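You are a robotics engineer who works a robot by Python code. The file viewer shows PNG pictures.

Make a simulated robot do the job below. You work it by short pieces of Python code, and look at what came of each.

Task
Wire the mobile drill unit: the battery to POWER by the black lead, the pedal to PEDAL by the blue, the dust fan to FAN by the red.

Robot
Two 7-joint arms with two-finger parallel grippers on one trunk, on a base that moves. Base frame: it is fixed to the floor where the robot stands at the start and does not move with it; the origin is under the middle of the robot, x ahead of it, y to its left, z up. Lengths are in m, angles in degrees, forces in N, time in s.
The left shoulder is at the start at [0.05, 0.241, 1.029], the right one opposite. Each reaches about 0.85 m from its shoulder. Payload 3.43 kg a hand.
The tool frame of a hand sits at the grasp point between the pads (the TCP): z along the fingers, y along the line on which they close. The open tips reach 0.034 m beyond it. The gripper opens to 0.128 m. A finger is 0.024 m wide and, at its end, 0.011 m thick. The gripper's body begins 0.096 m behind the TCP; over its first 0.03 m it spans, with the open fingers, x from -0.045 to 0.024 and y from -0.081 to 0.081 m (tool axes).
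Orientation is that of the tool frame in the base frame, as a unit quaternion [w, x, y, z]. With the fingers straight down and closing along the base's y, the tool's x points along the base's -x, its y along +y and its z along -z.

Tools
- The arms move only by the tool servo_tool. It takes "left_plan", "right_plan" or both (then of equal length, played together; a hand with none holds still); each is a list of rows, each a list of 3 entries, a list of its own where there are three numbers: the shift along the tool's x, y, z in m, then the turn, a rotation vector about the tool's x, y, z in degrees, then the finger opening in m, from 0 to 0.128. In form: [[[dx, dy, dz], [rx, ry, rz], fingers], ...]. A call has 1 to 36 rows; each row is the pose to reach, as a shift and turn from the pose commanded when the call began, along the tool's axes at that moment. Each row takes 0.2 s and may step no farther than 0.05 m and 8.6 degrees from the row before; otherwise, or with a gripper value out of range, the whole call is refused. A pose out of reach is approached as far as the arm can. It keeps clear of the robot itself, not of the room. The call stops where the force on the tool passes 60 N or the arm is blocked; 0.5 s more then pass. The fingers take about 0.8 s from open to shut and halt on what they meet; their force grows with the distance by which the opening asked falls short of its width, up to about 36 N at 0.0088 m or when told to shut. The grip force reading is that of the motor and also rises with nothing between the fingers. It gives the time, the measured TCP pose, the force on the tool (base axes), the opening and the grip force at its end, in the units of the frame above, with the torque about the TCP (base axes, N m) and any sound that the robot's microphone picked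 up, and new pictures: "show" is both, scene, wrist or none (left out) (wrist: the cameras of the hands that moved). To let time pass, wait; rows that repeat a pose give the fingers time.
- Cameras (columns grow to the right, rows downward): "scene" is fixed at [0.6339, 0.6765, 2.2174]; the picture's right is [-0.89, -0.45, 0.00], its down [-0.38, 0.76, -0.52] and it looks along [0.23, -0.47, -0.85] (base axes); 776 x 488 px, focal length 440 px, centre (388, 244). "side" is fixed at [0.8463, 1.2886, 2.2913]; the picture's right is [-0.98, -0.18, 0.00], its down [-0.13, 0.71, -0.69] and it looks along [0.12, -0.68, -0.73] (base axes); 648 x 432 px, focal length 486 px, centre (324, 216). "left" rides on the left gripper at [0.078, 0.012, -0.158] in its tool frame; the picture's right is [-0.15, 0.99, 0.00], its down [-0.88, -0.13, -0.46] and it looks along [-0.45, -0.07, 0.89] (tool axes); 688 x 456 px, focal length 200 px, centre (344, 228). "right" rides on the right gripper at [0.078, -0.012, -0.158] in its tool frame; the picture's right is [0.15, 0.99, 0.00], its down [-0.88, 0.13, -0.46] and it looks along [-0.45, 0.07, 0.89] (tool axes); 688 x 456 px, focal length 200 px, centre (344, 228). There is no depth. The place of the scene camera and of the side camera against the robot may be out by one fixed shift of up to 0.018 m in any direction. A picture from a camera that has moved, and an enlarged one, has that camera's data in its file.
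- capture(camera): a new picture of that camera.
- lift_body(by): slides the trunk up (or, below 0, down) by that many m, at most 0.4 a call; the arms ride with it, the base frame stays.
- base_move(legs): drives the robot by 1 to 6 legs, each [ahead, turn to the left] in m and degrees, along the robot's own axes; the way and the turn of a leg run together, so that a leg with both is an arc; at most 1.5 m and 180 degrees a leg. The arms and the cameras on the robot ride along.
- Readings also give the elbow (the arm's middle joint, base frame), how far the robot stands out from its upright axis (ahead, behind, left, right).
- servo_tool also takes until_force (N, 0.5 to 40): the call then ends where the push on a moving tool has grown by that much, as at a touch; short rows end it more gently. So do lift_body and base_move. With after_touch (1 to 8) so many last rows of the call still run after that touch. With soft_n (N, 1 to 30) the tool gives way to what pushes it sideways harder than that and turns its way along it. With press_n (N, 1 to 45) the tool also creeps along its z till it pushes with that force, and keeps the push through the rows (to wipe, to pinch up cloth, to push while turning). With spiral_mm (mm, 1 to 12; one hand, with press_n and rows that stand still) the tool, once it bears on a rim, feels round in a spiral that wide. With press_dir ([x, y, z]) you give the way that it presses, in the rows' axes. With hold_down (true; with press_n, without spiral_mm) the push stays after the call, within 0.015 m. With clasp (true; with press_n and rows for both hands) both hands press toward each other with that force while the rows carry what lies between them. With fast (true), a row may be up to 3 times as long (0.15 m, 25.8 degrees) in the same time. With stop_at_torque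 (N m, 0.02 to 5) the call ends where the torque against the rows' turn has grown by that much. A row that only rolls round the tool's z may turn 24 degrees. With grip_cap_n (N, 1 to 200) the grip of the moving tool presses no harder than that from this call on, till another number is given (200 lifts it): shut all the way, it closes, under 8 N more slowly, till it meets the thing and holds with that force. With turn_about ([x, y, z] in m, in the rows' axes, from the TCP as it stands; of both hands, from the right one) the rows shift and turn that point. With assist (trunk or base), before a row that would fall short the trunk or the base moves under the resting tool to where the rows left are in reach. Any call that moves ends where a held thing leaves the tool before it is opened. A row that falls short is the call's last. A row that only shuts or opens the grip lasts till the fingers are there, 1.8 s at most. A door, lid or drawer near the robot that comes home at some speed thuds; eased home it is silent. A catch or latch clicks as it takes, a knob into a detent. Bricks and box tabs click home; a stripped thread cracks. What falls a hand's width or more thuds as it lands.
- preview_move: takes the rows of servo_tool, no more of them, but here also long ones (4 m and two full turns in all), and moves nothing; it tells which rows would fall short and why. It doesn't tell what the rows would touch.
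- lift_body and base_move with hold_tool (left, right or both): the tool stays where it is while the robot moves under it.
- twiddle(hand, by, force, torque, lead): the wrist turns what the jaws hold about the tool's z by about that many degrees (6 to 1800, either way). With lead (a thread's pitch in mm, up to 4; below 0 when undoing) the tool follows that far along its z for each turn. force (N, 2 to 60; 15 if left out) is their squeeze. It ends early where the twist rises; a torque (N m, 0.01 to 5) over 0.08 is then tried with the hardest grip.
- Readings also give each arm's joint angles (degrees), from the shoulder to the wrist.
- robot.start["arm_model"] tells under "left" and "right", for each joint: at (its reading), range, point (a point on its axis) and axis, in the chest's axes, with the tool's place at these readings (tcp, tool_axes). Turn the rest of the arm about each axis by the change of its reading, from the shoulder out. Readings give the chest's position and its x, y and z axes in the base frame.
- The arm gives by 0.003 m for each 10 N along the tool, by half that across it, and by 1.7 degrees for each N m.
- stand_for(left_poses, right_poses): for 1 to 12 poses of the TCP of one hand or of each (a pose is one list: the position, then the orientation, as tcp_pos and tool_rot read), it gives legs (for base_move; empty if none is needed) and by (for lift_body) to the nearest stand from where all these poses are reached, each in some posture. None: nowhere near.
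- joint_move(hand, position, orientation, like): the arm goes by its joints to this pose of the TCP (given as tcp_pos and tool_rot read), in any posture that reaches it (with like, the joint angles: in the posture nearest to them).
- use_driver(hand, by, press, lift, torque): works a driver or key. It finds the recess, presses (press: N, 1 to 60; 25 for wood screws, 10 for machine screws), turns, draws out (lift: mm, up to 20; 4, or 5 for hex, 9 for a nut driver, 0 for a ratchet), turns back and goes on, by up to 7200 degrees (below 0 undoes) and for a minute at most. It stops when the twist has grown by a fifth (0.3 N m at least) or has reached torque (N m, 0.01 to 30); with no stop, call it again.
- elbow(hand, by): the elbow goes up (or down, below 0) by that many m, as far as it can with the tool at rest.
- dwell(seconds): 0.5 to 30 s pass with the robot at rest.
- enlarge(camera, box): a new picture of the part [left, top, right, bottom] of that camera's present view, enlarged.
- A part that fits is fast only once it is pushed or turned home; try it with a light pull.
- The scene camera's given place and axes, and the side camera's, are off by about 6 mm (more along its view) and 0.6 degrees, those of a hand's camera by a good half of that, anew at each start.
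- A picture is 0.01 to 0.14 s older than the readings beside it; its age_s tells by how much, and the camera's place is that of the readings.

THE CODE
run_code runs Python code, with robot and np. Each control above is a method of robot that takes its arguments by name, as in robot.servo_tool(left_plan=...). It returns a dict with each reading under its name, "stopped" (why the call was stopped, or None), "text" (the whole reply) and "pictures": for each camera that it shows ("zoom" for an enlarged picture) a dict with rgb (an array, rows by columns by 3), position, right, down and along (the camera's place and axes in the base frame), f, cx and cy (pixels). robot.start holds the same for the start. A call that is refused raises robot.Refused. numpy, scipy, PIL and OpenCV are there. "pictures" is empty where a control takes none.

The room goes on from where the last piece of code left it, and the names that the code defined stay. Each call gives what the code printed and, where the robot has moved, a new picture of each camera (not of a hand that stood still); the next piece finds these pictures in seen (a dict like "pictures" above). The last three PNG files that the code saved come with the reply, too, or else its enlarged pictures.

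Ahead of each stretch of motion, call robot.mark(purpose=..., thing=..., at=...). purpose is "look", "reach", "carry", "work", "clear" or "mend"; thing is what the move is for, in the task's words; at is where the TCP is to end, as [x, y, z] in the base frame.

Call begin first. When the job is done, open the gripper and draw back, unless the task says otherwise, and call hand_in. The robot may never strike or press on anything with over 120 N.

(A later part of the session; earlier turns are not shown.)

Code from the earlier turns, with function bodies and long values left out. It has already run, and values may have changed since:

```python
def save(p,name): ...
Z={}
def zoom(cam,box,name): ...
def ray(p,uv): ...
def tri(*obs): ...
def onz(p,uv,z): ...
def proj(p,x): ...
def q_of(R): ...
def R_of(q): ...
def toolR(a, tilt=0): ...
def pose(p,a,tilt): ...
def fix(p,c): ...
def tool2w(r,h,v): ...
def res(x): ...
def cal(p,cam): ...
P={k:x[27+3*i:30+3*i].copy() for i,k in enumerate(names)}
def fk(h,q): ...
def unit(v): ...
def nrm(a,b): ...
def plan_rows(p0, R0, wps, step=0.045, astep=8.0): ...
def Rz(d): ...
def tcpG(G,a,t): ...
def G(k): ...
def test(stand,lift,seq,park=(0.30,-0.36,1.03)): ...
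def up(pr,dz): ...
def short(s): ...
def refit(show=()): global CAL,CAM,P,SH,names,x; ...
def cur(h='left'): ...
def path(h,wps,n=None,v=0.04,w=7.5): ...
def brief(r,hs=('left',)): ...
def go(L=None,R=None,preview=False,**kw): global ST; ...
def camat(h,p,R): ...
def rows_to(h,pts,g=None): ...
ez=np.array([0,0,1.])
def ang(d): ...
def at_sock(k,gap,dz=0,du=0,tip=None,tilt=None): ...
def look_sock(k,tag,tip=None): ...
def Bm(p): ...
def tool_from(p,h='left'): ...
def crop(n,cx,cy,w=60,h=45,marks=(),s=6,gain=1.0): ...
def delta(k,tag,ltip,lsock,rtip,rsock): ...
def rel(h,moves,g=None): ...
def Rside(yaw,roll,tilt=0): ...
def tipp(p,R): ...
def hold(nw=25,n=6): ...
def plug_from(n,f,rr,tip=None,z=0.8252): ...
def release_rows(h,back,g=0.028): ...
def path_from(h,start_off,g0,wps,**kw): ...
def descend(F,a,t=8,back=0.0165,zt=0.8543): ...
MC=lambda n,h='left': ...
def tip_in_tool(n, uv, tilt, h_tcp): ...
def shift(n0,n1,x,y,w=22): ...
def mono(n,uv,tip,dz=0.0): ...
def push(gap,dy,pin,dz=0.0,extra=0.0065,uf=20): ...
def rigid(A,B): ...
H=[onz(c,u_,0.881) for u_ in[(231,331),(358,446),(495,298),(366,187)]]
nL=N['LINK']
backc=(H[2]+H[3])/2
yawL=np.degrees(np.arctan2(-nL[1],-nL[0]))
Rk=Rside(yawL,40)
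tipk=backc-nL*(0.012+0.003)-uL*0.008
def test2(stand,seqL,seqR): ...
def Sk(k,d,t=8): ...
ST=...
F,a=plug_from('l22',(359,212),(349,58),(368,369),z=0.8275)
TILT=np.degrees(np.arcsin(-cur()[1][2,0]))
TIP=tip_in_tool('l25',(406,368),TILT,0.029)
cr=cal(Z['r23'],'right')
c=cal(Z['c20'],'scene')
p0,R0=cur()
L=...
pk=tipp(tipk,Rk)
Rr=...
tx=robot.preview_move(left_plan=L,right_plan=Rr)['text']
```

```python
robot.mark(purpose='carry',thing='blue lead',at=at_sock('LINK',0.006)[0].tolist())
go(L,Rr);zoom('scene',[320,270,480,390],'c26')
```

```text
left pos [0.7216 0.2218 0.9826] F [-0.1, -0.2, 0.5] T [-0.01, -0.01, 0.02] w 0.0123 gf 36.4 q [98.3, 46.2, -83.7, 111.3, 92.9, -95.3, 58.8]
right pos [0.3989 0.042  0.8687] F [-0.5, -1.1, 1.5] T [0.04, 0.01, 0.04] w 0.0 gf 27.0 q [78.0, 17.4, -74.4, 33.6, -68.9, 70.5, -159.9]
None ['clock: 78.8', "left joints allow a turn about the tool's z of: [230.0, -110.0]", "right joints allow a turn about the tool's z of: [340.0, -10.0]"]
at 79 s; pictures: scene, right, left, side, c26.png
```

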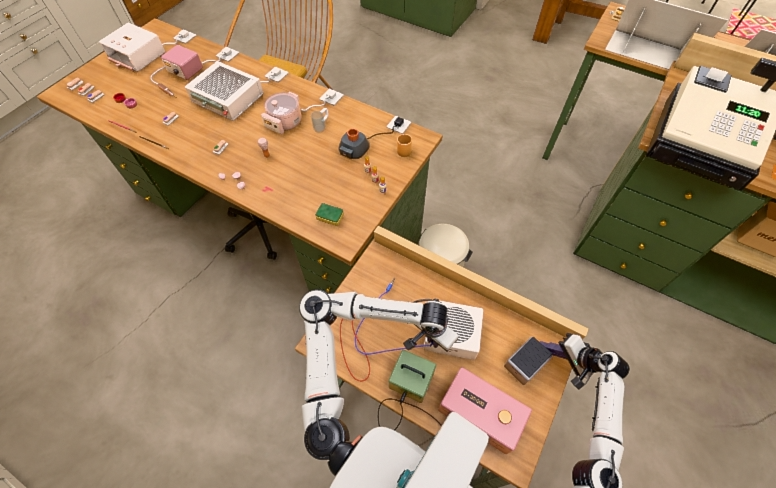

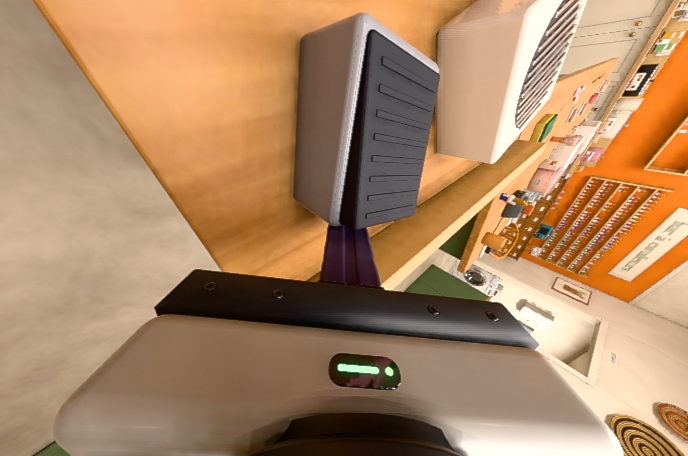

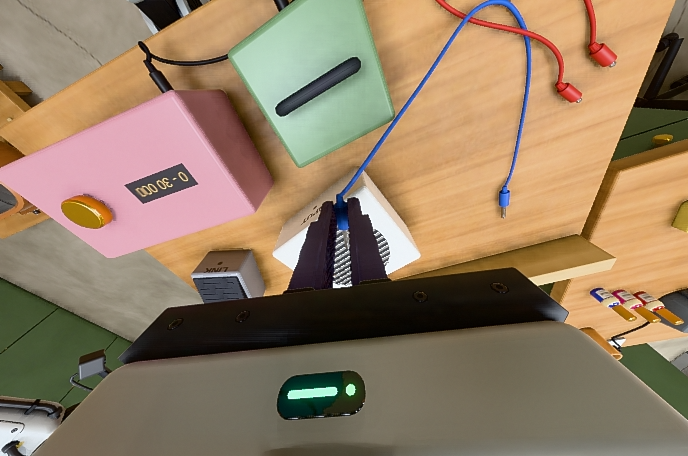

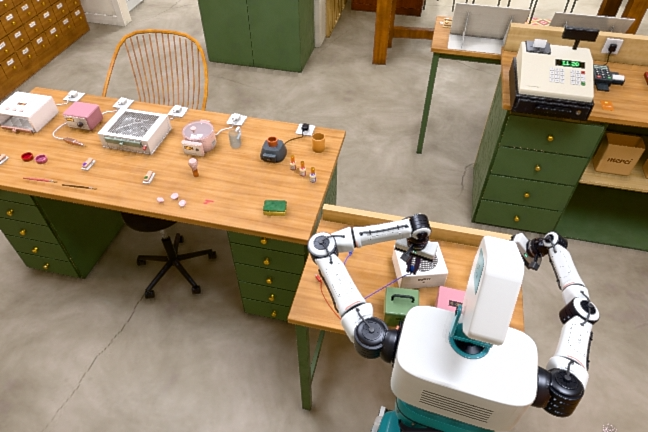

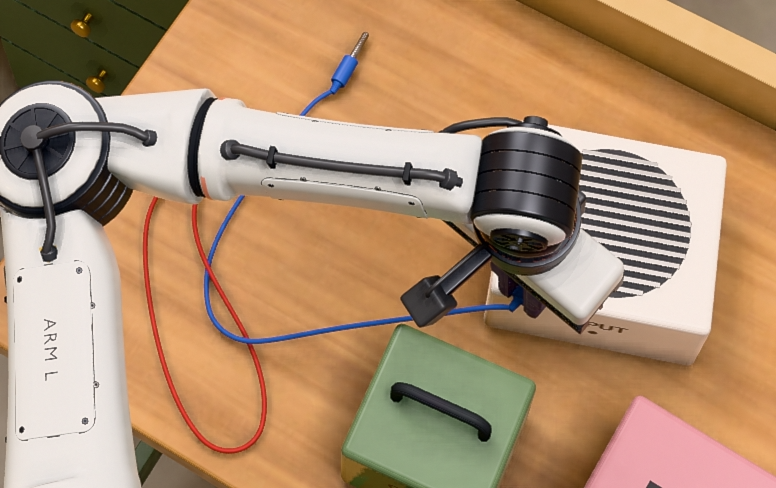

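```python
pp,Rp=at_sock('LINK',0.007);print(pp)
L=path('left',[(np.array([0.57,0.22,0.975]),Rp,0.0),(pp+nL*0.008+ez*0.05+np.array([0.004,0,0]),Rp,0.0),(pp,Rp,0.0)],v=0.022)
tx=robot.preview_move(left_plan=L)['text'];print(len(L),tx)
if 'every row' in tx:
    go(L);brief(ST,['right']);zoom('left',[295,215,385,275],'l27');c=cal(Z['l27'],'left');print(tool_from(Z['l27'])[0],proj(c,P['LINK']))
    zoom('scene',[320,270,480,390],'c27')
```

```text
[0.4777 0.2115 0.889 ]
15 every row is in reach
left pos [0.4758 0.2113 0.8889] F [0.2, 0.0, -0.2] T [-0.09, 0.02, 0.02] w 0.0123 gf 36.0 q [90.0, 2.3, -90.9, 76.5, 83.2, -85.4, 62.0]
None ['clock: 82.4', "left joints allow a turn about the tool's z of: [230.0, -110.0]"]
right pos [0.398  0.0427 0.8686] F [0.5, -1.6, -0.6] T [0.03, 0.01, 0.0] w 0.0 gf 26.4 q [77.9, 17.7, -74.4, 34.1, -69.0, 70.4, -159.7]
None ['clock: 82.4', "left joints allow a turn about the tool's z of: [230.0, -110.0]"]
[0.4752 0.2112 0.8894] [427.1257 279.9636]
at 82 s; pictures: scene, left, side, l27.png, c27.png
```

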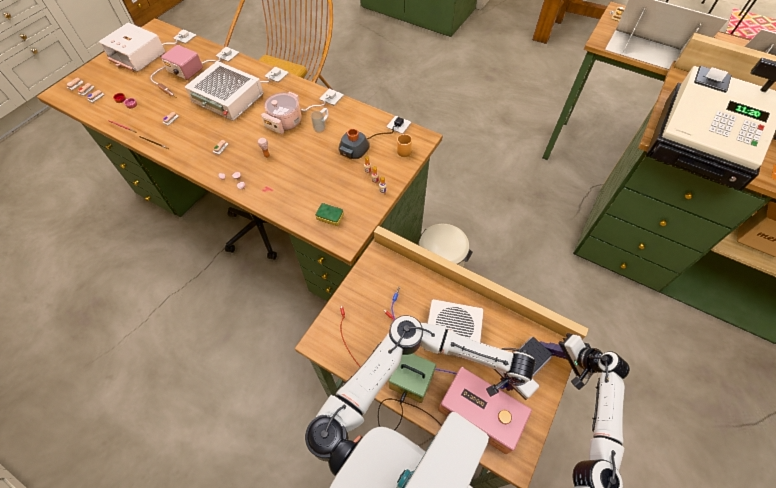

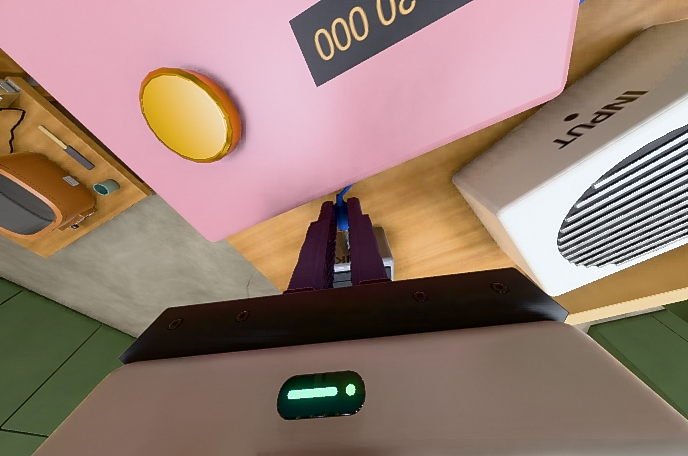

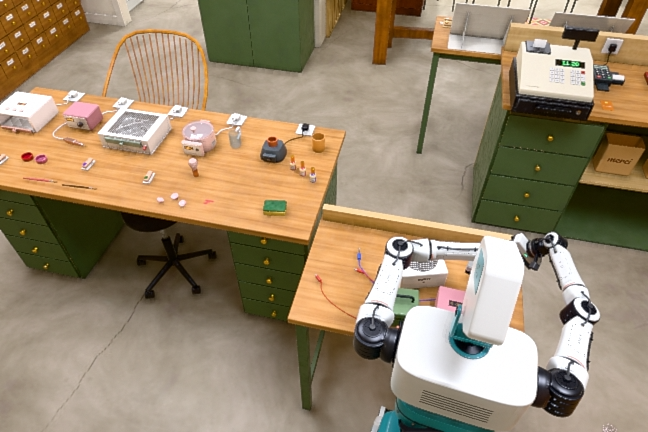

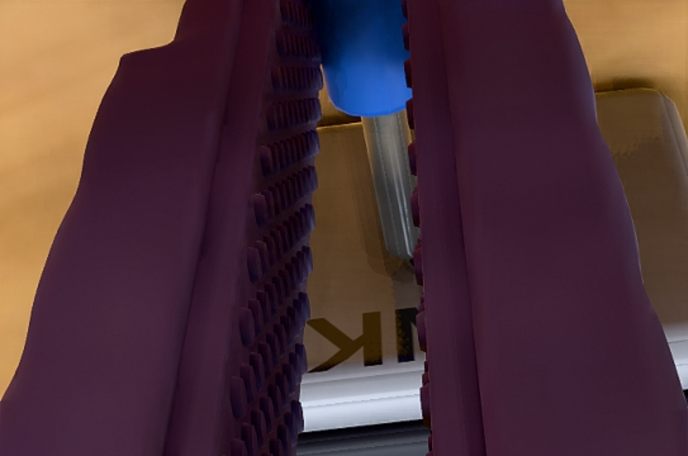

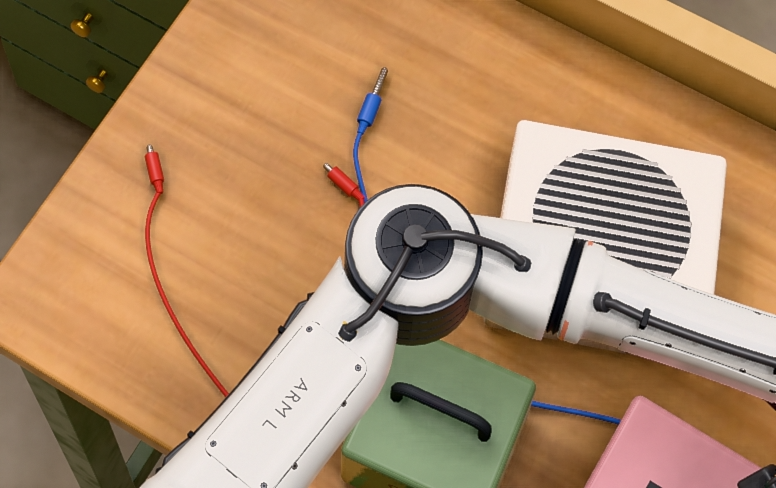

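```python
crop('l27',395,285,90,85,[(406,254)],s=5,gain=2.6).save('b.png')
zoom('left',[310,205,425,290],'l27b')
zoom('scene',[470,305,600,387],'c28');print([shift('c20','c28',*uv,w=16) for uv in[(381,190),(300,290),(340,270)]])
```

```text
[(-3, 5, 0.99), (38, -40, 0.85), (34, -21, 0.95)]
at 82 s; pictures: b.png, l27b.png, c28.png
```

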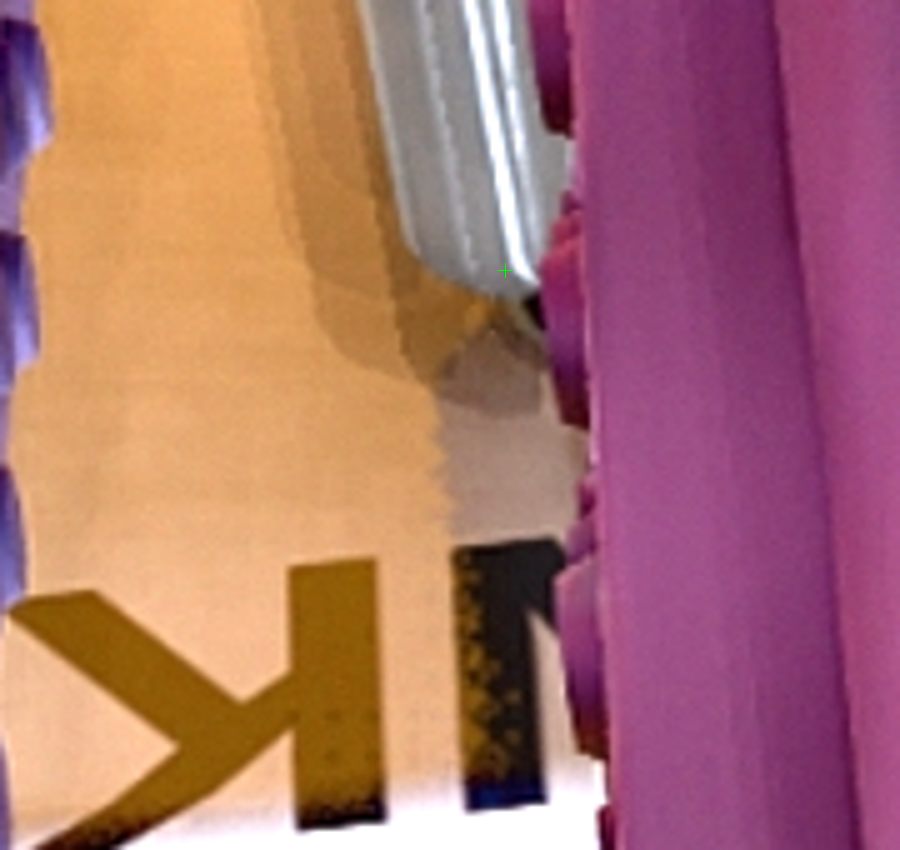

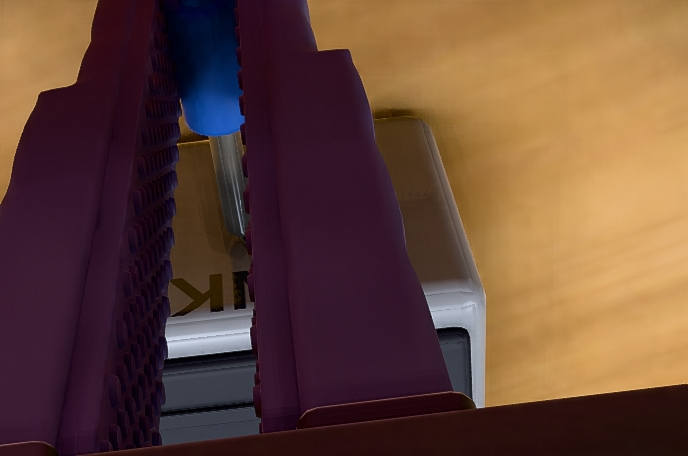

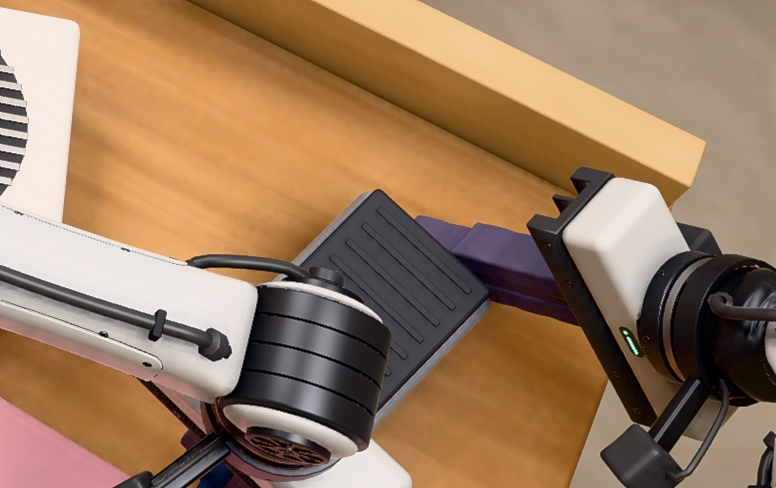

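```python
def onlevel(n,uv,dz,tip=None):
    tip=TIP if tip is None else tip
    o,d=ray(MC(n),uv);R=toolR([1,0],TILT);up_=R.T@ez
    s=o+d*(((tip-o)@up_+dz)/(d@up_));return R@(s-tip)*1e3
for uv in[(320,127),(360,122),(597,92),(645,88)]: print(uv,onlevel('l27',uv,-0.0385))
print('plate front',[onlevel('l27b',uv,0.0265) for uv in[(168,359),(250,350),(440,329),(468,328)]])
print('side corner',onlevel('l27b',(484,290),0.020),onlevel('l27b',(430,120),-0.038))
print(onlevel('l27',(434,256),0))
print('ref OUT',[onlevel('l18',uv,-0.0385,np.array([-0.0255,-0.0002,0.0339])) for uv in[(85,221),(575,152),(680,138)]])
c0=cal(Z['c20'],'scene');c1=cal(Z['c28'],'scene')
Rq,tq,th=rigid([onz(c0,u_,.902) for u_ in[(381,184),(496,286)]],[onz(c1,u_,.902) for u_ in[(378,189),(490,295)]]);print(th,Rq@P['LINK']+tq-P['LINK'])
print(np.degrees(np.arctan2(-cur()[1][1,0],-cur()[1][0,0])),yawL+th)
```

```text
(320, 127) [  3.0606 -13.2415 -38.5   ]
(360, 122) [  3.1683  -6.5044 -38.5   ]
(597, 92) [  3.7245  33.0158 -38.5   ]
(645, 88) [  4.2532  40.915  -38.5   ]
plate front [array([  5.7367, -15.6808,  26.5   ]), array([ 6.0738, -0.1453, 26.5   ]), array([ 6.8061, 35.379 , 26.5   ]), array([ 7.4653, 40.5489, 26.5   ])]
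side corner [ 4.7657 45.0162 20.    ] [  5.9296  45.6845 -38.    ]
[1.0718 3.9399 0.    ]
ref OUT [array([ 13.2468, -50.8431, -38.5   ]), array([ 13.2234,  30.4148, -38.5   ]), array([ 13.3688,  47.3826, -38.5   ])]
-2.148281522383836 [0.0049 0.0032 0.    ]
-111.06341858628389 -112.9401364778167
at 82 s; pictures: none, as the robot has not moved
```

```python
def align(dy,dyaw=0,dax=0,dz=0):
    p0,R0=cur();axw=unit([-R0[0,0],-R0[1,0],0]);yw=np.cross(ez,axw);tw=p0+R0@TIP;out=[]
    for f,fa in((0.5,1.0),(1,1)):
        R=Rz(dyaw*f)@R0;out.append((tw+(yw*dy+ez*dz)*f+axw*dax*fa-R@TIP,R))
    return go(rows_to('left',out))
robot.mark(purpose='work',thing='blue lead into the pedal',at=(cur()[0]-nL*0.03).tolist())
align(0.0038,-1.5,-0.0015)
zoom('left',[295,215,385,275],'l29');print(tool_from(Z['l29'])[0]);crop('l29',395,265,60,60,[(406,254)],s=6,gain=2.6).save('b.png')
```

```text
left pos [0.481  0.2101 0.891 ] F [-0.9, -0.5, -0.1] T [-0.01, -0.02, 0.0] w 0.0123 gf 35.7 q [90.0, 3.6, -90.8, 78.0, 83.2, -85.4, 61.1]
None ['clock: 83.2', "left joints allow a turn about the tool's z of: [230.0, -110.0]"]
[0.4829 0.2108 0.8909]
at 83 s; pictures: scene, left, side, l29.png, b.png
```

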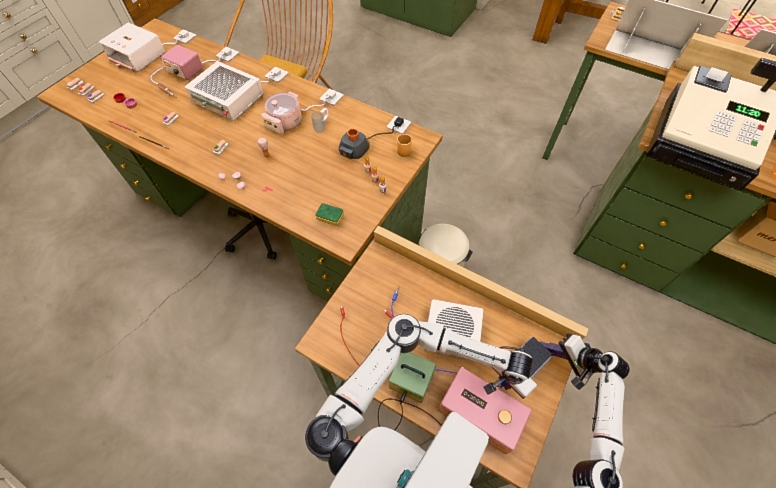

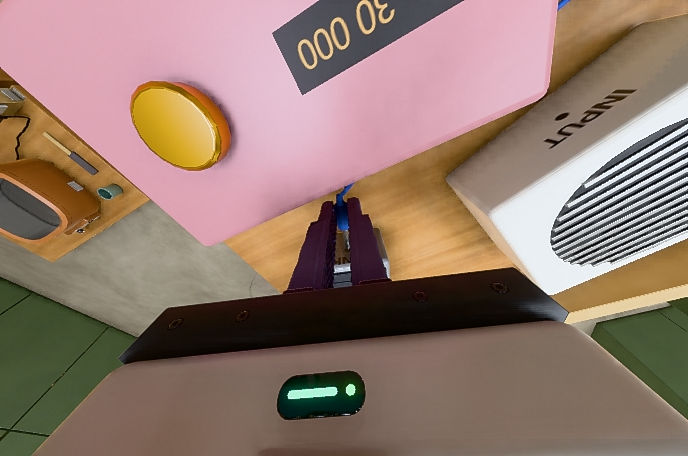

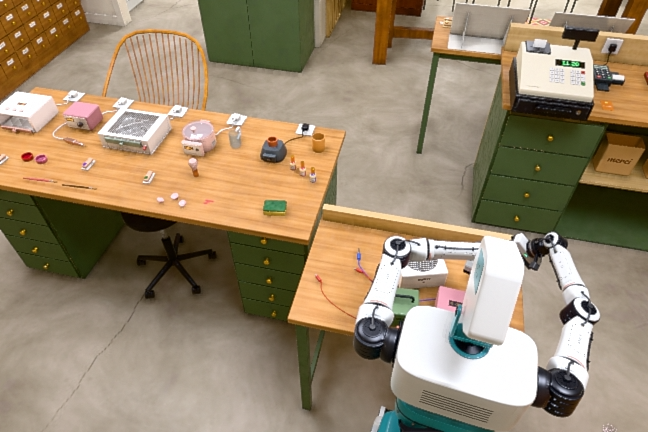

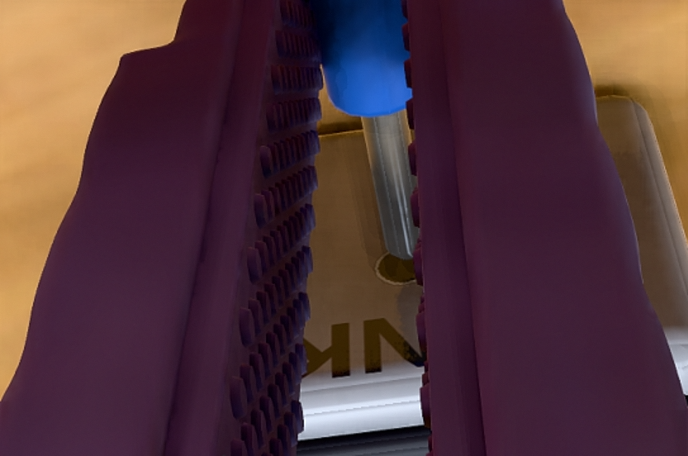

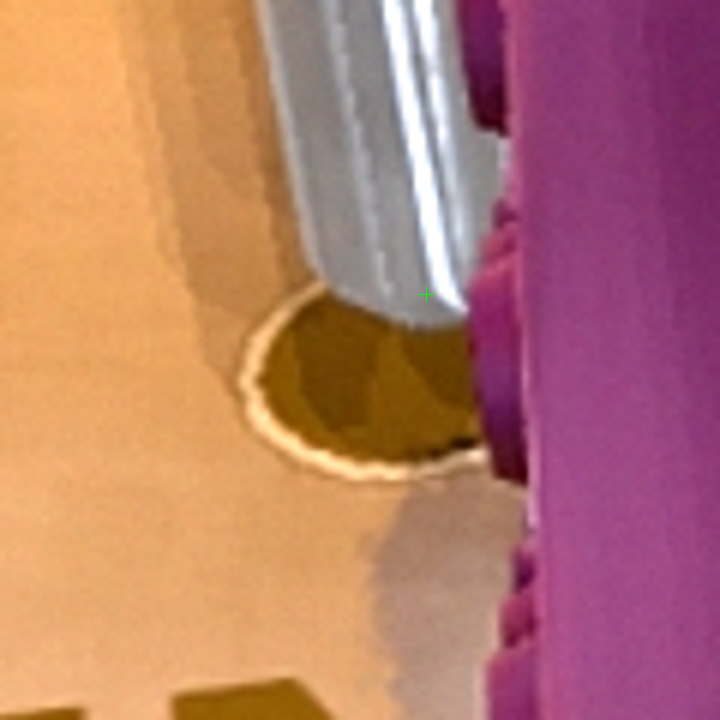

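```python
gap,dy=mono('l29',(403,266),tip_in_tool('l29',(406.5,254),TILT,0.029))
def slide(S,dy=0,dz=0,uf=6):
    p0,R0=cur();axw=unit([-R0[0,0],-R0[1,0],0]);yw=np.cross(ez,axw);lat=yw*dy+ez*dz
    return go(rel('left',[lat+axw*s for s in S]),until_force=uf)
slide([0.0005,0.0025,0.0045,0.007,0.011,0.015,0.019,0.023,0.026],dy,-0.0005,uf=6);brief(ST,['right'])
zoom('left',[295,200,385,260],'l30')
```

```text
gap 2.2, tool-y offset -0.8 mm
left pos [0.4721 0.1904 0.8907] F [-0.5, 0.0, 0.0] T [-0.03, 0.0, -0.03] w 0.0123 gf 36.6 q [89.5, 0.6, -91.1, 70.1, 83.5, -84.6, 56.3]
stopped in row 9 (left hand): the force on the tool changed by as much as was asked; the commanded pose now lies on the row's line, as far along as the tool got ['clock: 85.7', "left joints allow a turn about the tool's z of: [220.0, -120.0]", "stopped in row 9 (left hand): the force on the tool changed by as much as was asked; the commanded pose now lies on the row's line, as far along as the tool got"]
right pos [0.3961 0.0421 0.8695] F [-0.2, -0.9, -1.3] T [0.02, -0.04, -0.01] w 0.0 gf 26.1 q [77.6, 17.3, -74.3, 33.3, -68.9, 70.3, -160.5]
stopped in row 9 (left hand): the force on the tool changed by as much as was asked; the commanded pose now lies on the row's line, as far along as the tool got ['clock: 85.7', "left joints allow a turn about the tool's z of: [220.0, -120.0]", "stopped in row 9 (left hand): the force on the tool changed by as much as was asked; the commanded pose now lies on the row's line, as far along as the tool got"]
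at 86 s; pictures: scene, left, side, l30.png
```

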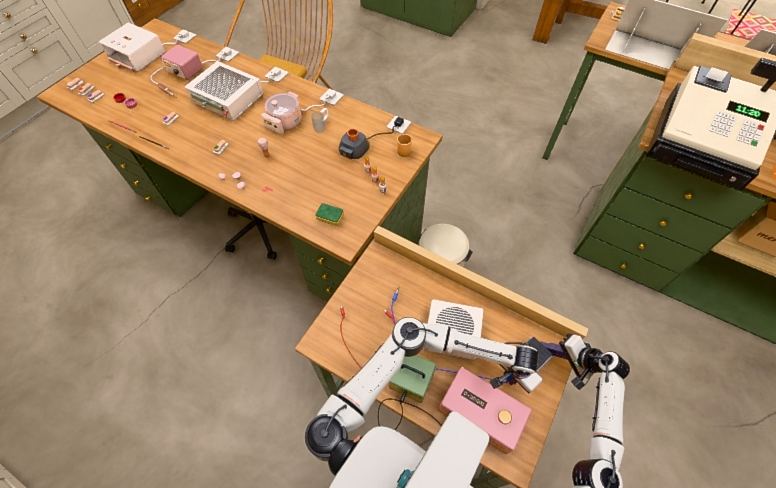

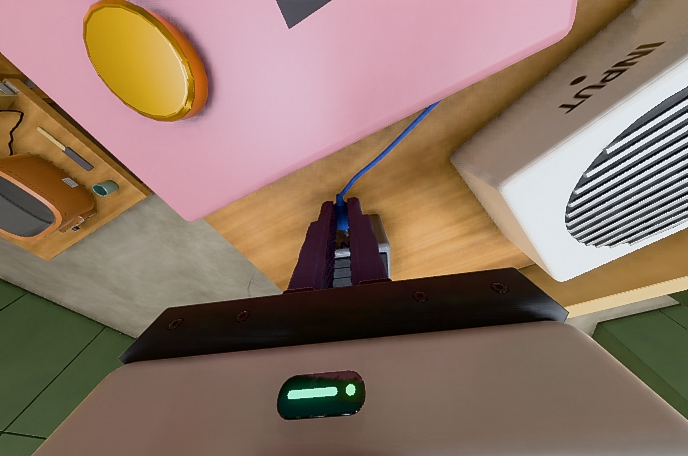

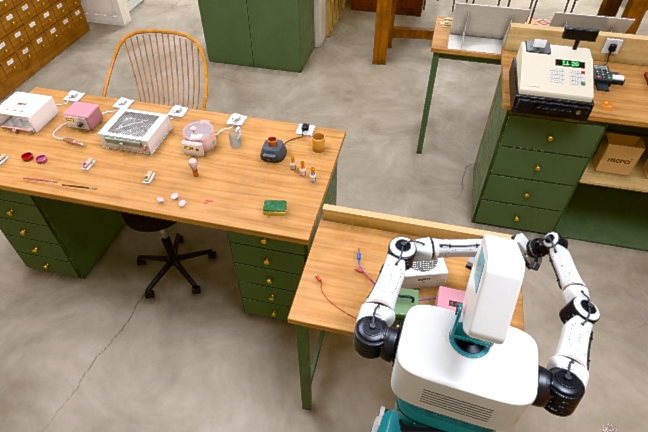

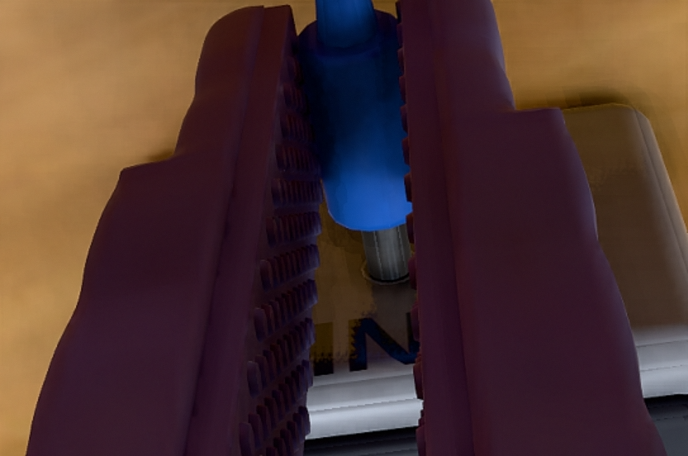

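```python
print(onlevel('l30',(388,268),0,tip_in_tool('l30',(371,208),TILT,0.029)))
slide([0.003,0.006,0.009,0.011,0.013,0.015,0.017,0.0185,0.02,0.0215],uf=22);brief(ST,['right'])
zoom('left',[295,200,385,260],'l31')
```

```text
[10.3049  0.7913  0.    ]
left pos [0.4666 0.1761 0.8895] F [6.3, 10.7, 4.0] T [0.15, -0.12, -0.02] w 0.0123 gf 36.2 q [89.2, -2.1, -90.7, 63.7, 83.7, -84.8, 52.2]
None ['clock: 88.0', "left joints allow a turn about the tool's z of: [220.0, -120.0]", 'heard: snap']
right pos [0.3958 0.0395 0.8694] F [-4.9, -8.3, -0.7] T [0.03, 0.06, -0.02] w 0.0 gf 26.6 q [77.7, 17.2, -74.3, 32.6, -69.0, 70.0, -160.7]
None ['clock: 88.0', "left joints allow a turn about the tool's z of: [220.0, -120.0]", 'heard: snap']
at 88 s; pictures: scene, right, left, side, l31.png
```

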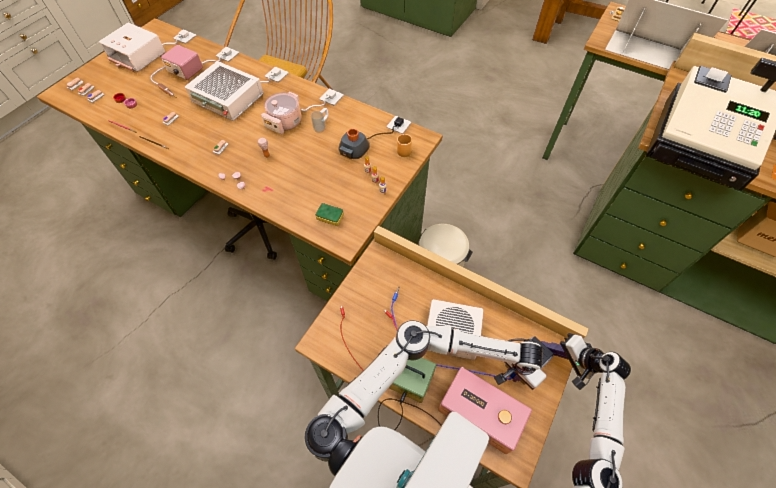

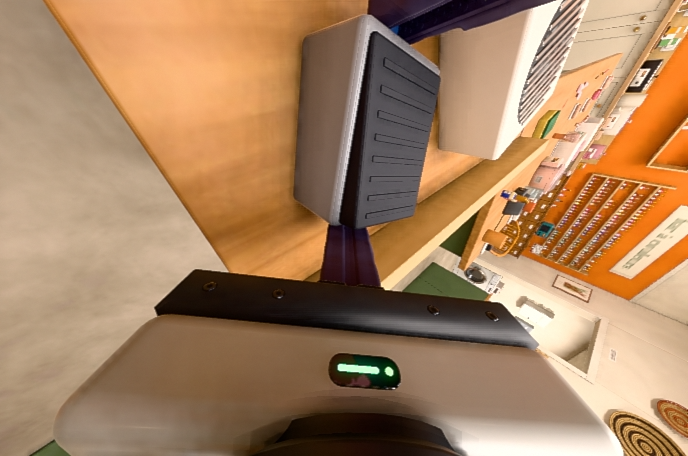

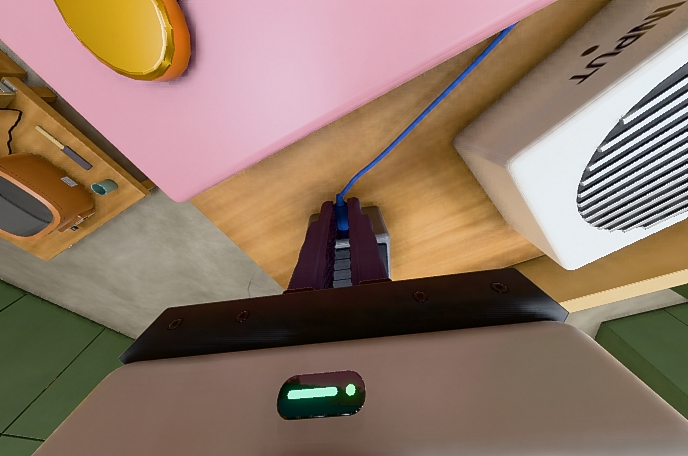

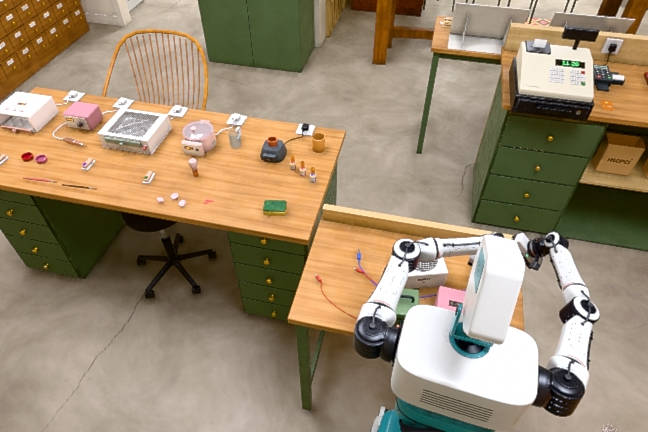

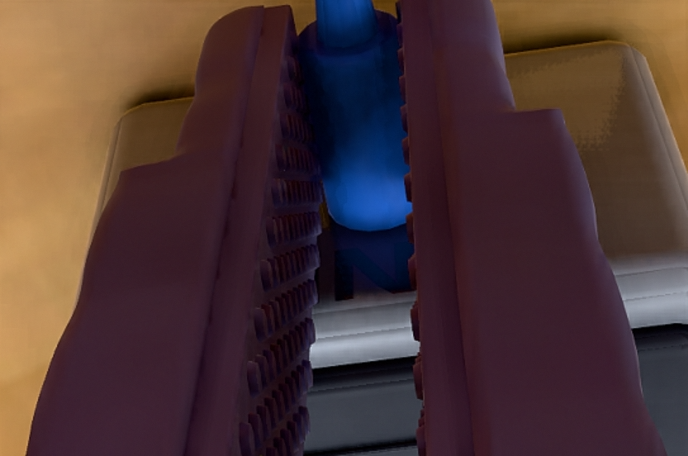

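```python
p0,R0=cur();n=unit([R0[0,0],R0[1,0],0]);nL=n.copy()
robot.mark(purpose='clear',thing='blue lead',at=(p0+ez*0.05).tolist())
br=(cur('right')[1].T@(-n*0.004)).tolist()
go(release_rows('left',n*0.006+ez*0.0005,0.03),[[br,[0,0,0],0.0]]*2)
zoom('scene',[330,270,460,352],'c32');zoom('side',[310,230,418,302],'s32')
```

```text
left pos [0.4658 0.1773 0.8897] F [0.5, 0.9, 0.7] T [0.03, 0.0, 0.0] w 0.0297 gf 0.0 q [89.2, -1.3, -90.8, 65.4, 83.0, -84.5, 53.2]
right pos [0.3957 0.0399 0.8687] F [-1.0, -1.4, -0.1] T [0.0, -0.04, 0.02] w 0.0 gf 26.7 q [77.9, 16.2, -74.1, 30.7, -68.7, 70.8, -161.8]
None ['clock: 88.9', "left joints allow a turn about the tool's z of: [220.0, -120.0]", "right joints allow a turn about the tool's z of: [340.0, -10.0]"]
at 89 s; pictures: scene, left, side, c32.png, s32.png
```

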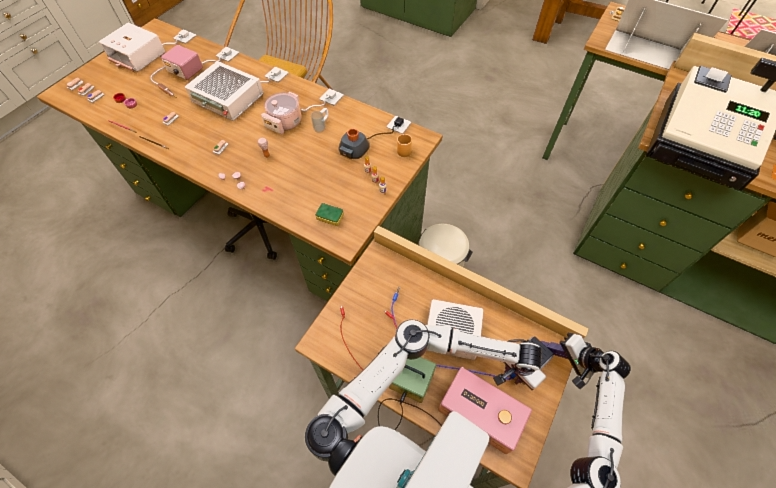

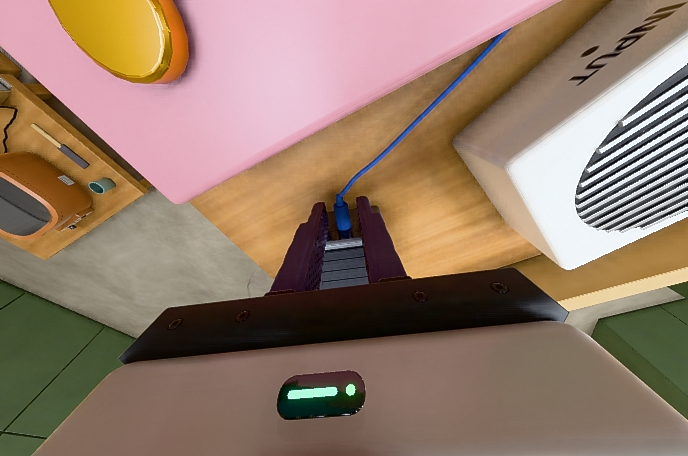

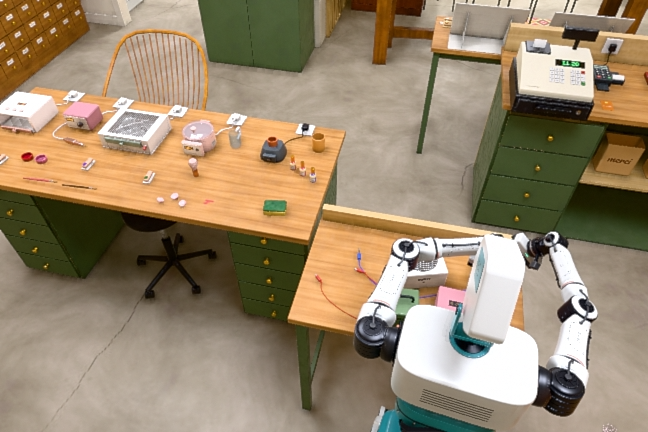

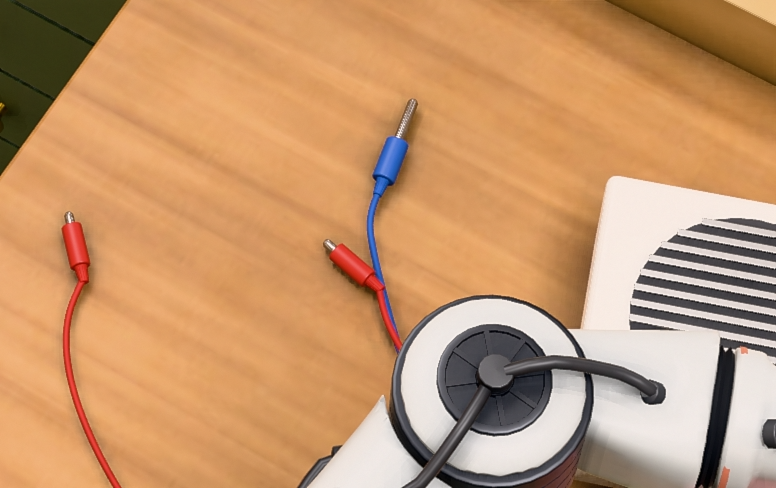

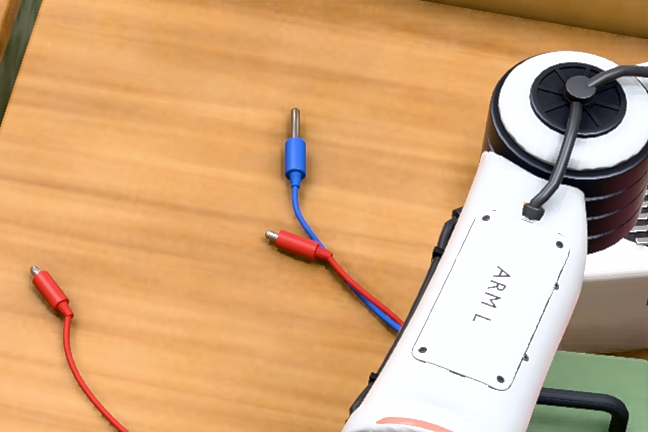

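```python
F,a=plug_from('c32',(398,142),(384,179),(414,100),z=0.827)
pg,Rg=tcpG(F-a*0.0165,a,8)
p0,R0=cur();pr,R0r=cur('right')
L=path('left',[(p0+n*0.007+ez*0.055,R0,0.03),(np.array([0.56,0.19,0.985]),toolR(ang(-107),8),0.03),(np.array([0.83,0.12,0.975]),Rg,0.03),(pg-Rg[:,2]*0.042,Rg,0.03)],v=0.036)
Rr=path('right',[(pr-n*0.012+ez*0.02,R0r,0.0),(pr-n*0.012+np.array([-0.035,0.013,0.09]),R0r,0.0),(np.array([0.33,0.13,0.995]),Rside(-103,32),0.0)],n=len(L))
tx=robot.preview_move(left_plan=L,right_plan=Rr)['text'];print(len(L),len(Rr),tx)
if 'every row' in tx:
    robot.mark(purpose='reach',thing='blue lead, other plug',at=pg.tolist())
    go(L,Rr);zoom('left',[295,172,385,232],'l33');c=cal(Z['l33'],'left');print(proj(c,F),proj(c,F-a*0.0255))
    zoom('scene',[330,290,490,391],'c33')
```

```text
front [0.9169 0.0736 0.827 ] rear [0.9137 0.0986 0.827 ] dir -82.7
17 17 every row is in reach
left pos [0.9134 0.0988 0.8978] F [-0.9, 0.5, -0.7] T [0.01, 0.0, 0.01] w 0.0297 gf 0.0 q [86.6, 58.6, -86.4, 83.6, 83.5, -84.2, 40.8]
right pos [0.3307 0.1261 0.9947] F [0.3, -0.5, -0.2] T [-0.01, 0.01, -0.05] w 0.0 gf 27.1 q [88.3, 37.1, -74.8, 62.0, -70.3, 85.7, -149.9]
None ['clock: 92.8', "left joints allow a turn about the tool's z of: [210.0, -130.0]", "right joints allow a turn about the tool's z of: [330.0, -20.0]"]
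[371.2594 287.3942] [344.9341 138.6461]
at 93 s; pictures: scene, right, left, side, l33.png, c33.png
```

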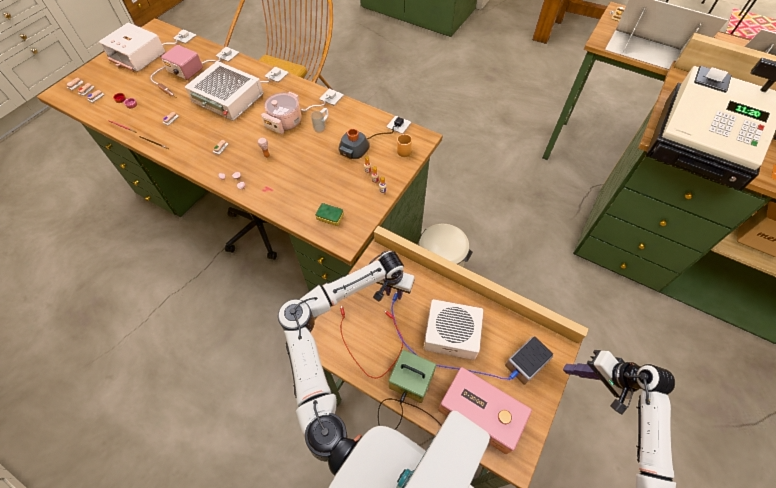

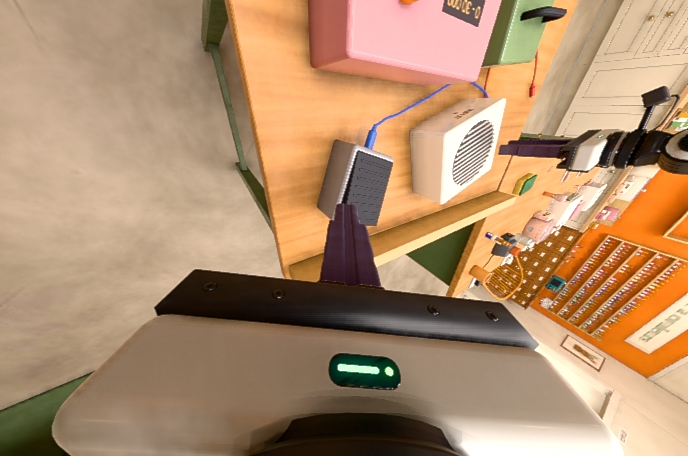

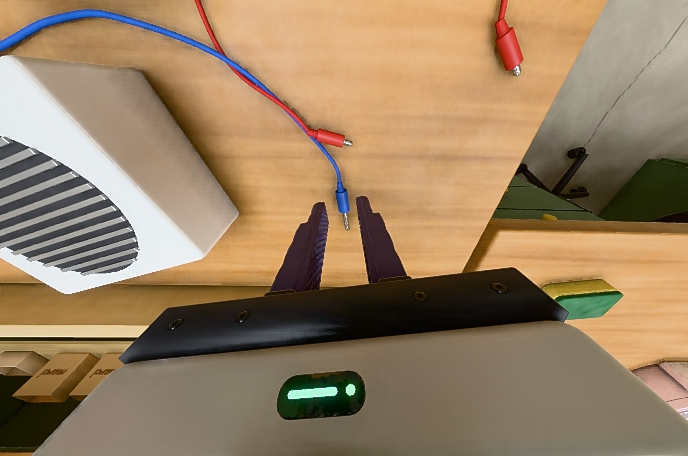

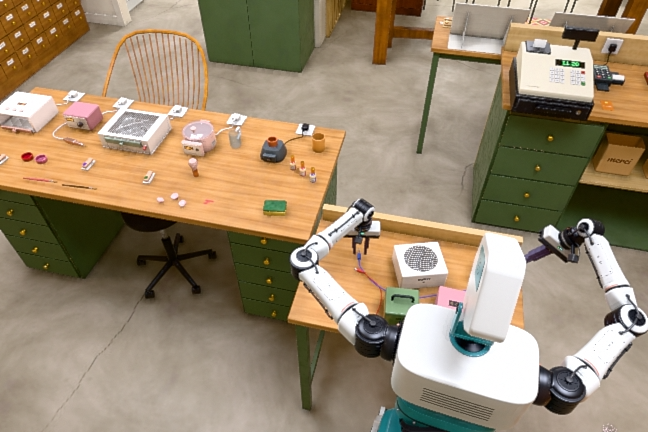

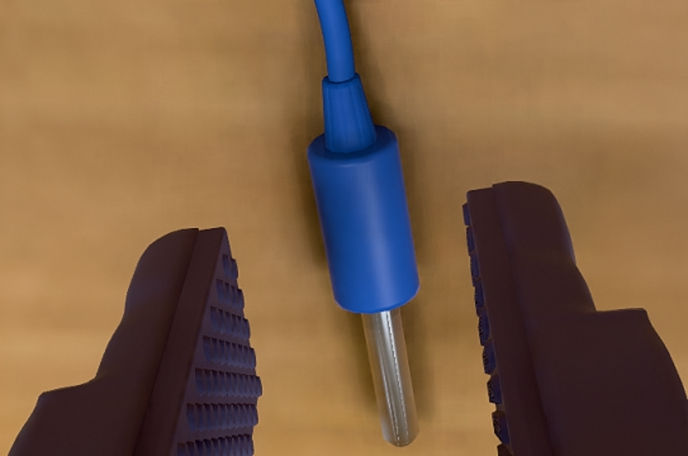

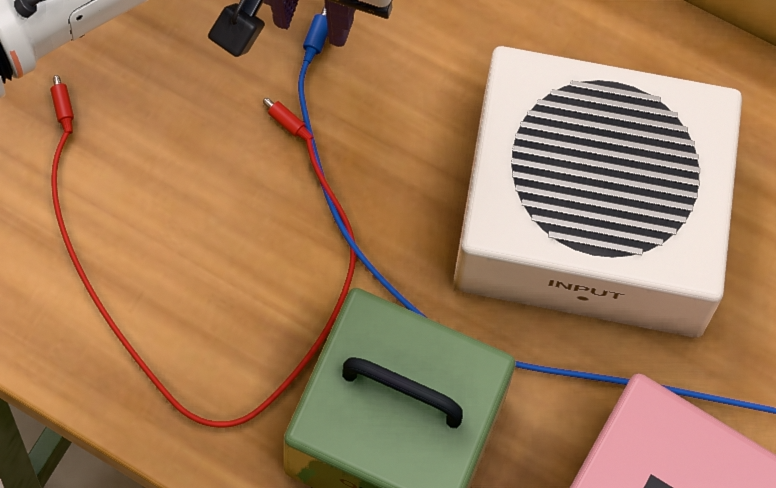

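```python
zoom('left',[190,20,370,175],'l34');zoom('left',[255,85,370,161],'l35')
c=cal(Z['c33'],'scene')
for nm,uv in [('red2 tip',(265,100)),('red2 rear',(310,135)),('A',(316,168)),('mid',(338,212)),('B',(354,250)),('blue',(420,313)),('red',(330,325)),('red1f',(58,86)),('red1r',(64,118))]: print(nm,onz(c,uv,0.824))
```

```text
red2 tip [0.9266 0.1483 0.824 ]
red2 rear [0.8861 0.1576 0.824 ]
A [0.8714 0.1777 0.824 ]
mid [0.8435 0.1996 0.824 ]
B [0.8217 0.2191 0.824 ]
blue [0.7628 0.2385 0.824 ]
red [0.8133 0.2732 0.824 ]
red1f [1.0638 0.2056 0.824 ]
red1r [1.0477 0.2249 0.824 ]
at 93 s; pictures: l34.png, l35.png
```

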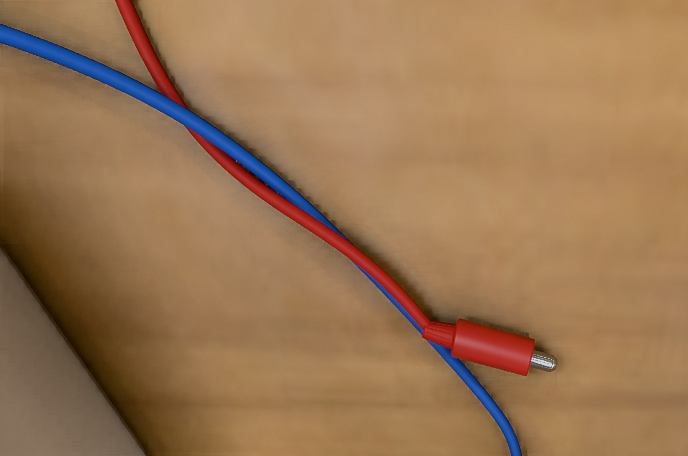

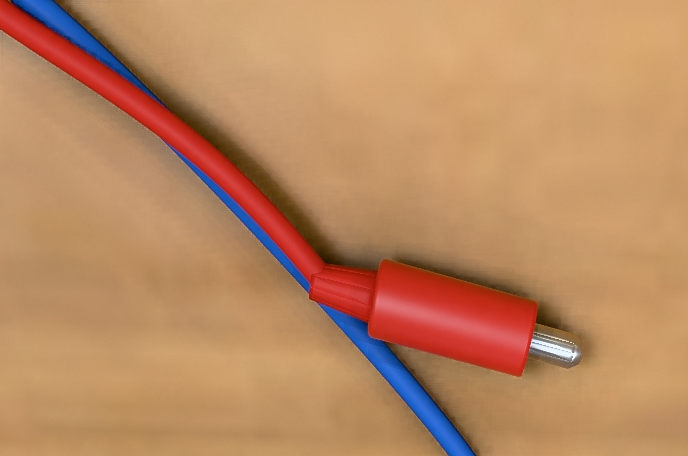

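```python
F,a=plug_from('l33',(376,292),(352.5,142),(401,440),z=0.827)
off=cur()[0]-tool_from(Z['l33'])[0];print(off)
descend(F+off*np.array([1,1,0])*0.5,a,zt=0.855)
zoom('left',[295,185,385,245],'l36')
if abs(cur()[0][2]-0.856)<0.0025:
    go([[[0,0,0],[0,0,0],0.0]]);zoom('left',[295,200,385,260],'l37')
```

```text
front [0.9177 0.0728 0.827 ] rear [0.9148 0.0983 0.827 ] dir -83.3
[-0.0012  0.0009  0.0004]
aim [0.9146 0.0938 0.855 ]
left pos [0.9181 0.0949 0.8559] F [0.4, 0.1, -0.3] T [0.0, 0.03, 0.0] w 0.0294 gf 0.1 q [81.9, 57.7, -87.3, 82.0, 80.9, -79.3, 40.8]
None ['clock: 96.1', "left joints allow a turn about the tool's z of: [210.0, -130.0]", 'a touch in row 9; it went on from row 11']
left pos [0.9179 0.0949 0.8564] F [0.4, -0.6, 0.5] T [-0.02, 0.01, -0.01] w 0.0125 gf 35.9 q [82.0, 57.7, -87.2, 82.1, 80.9, -79.4, 40.8]
None ['clock: 96.9', "left joints allow a turn about the tool's z of: [210.0, -130.0]"]
at 97 s; pictures: scene, left, side, l36.png, l37.png
```

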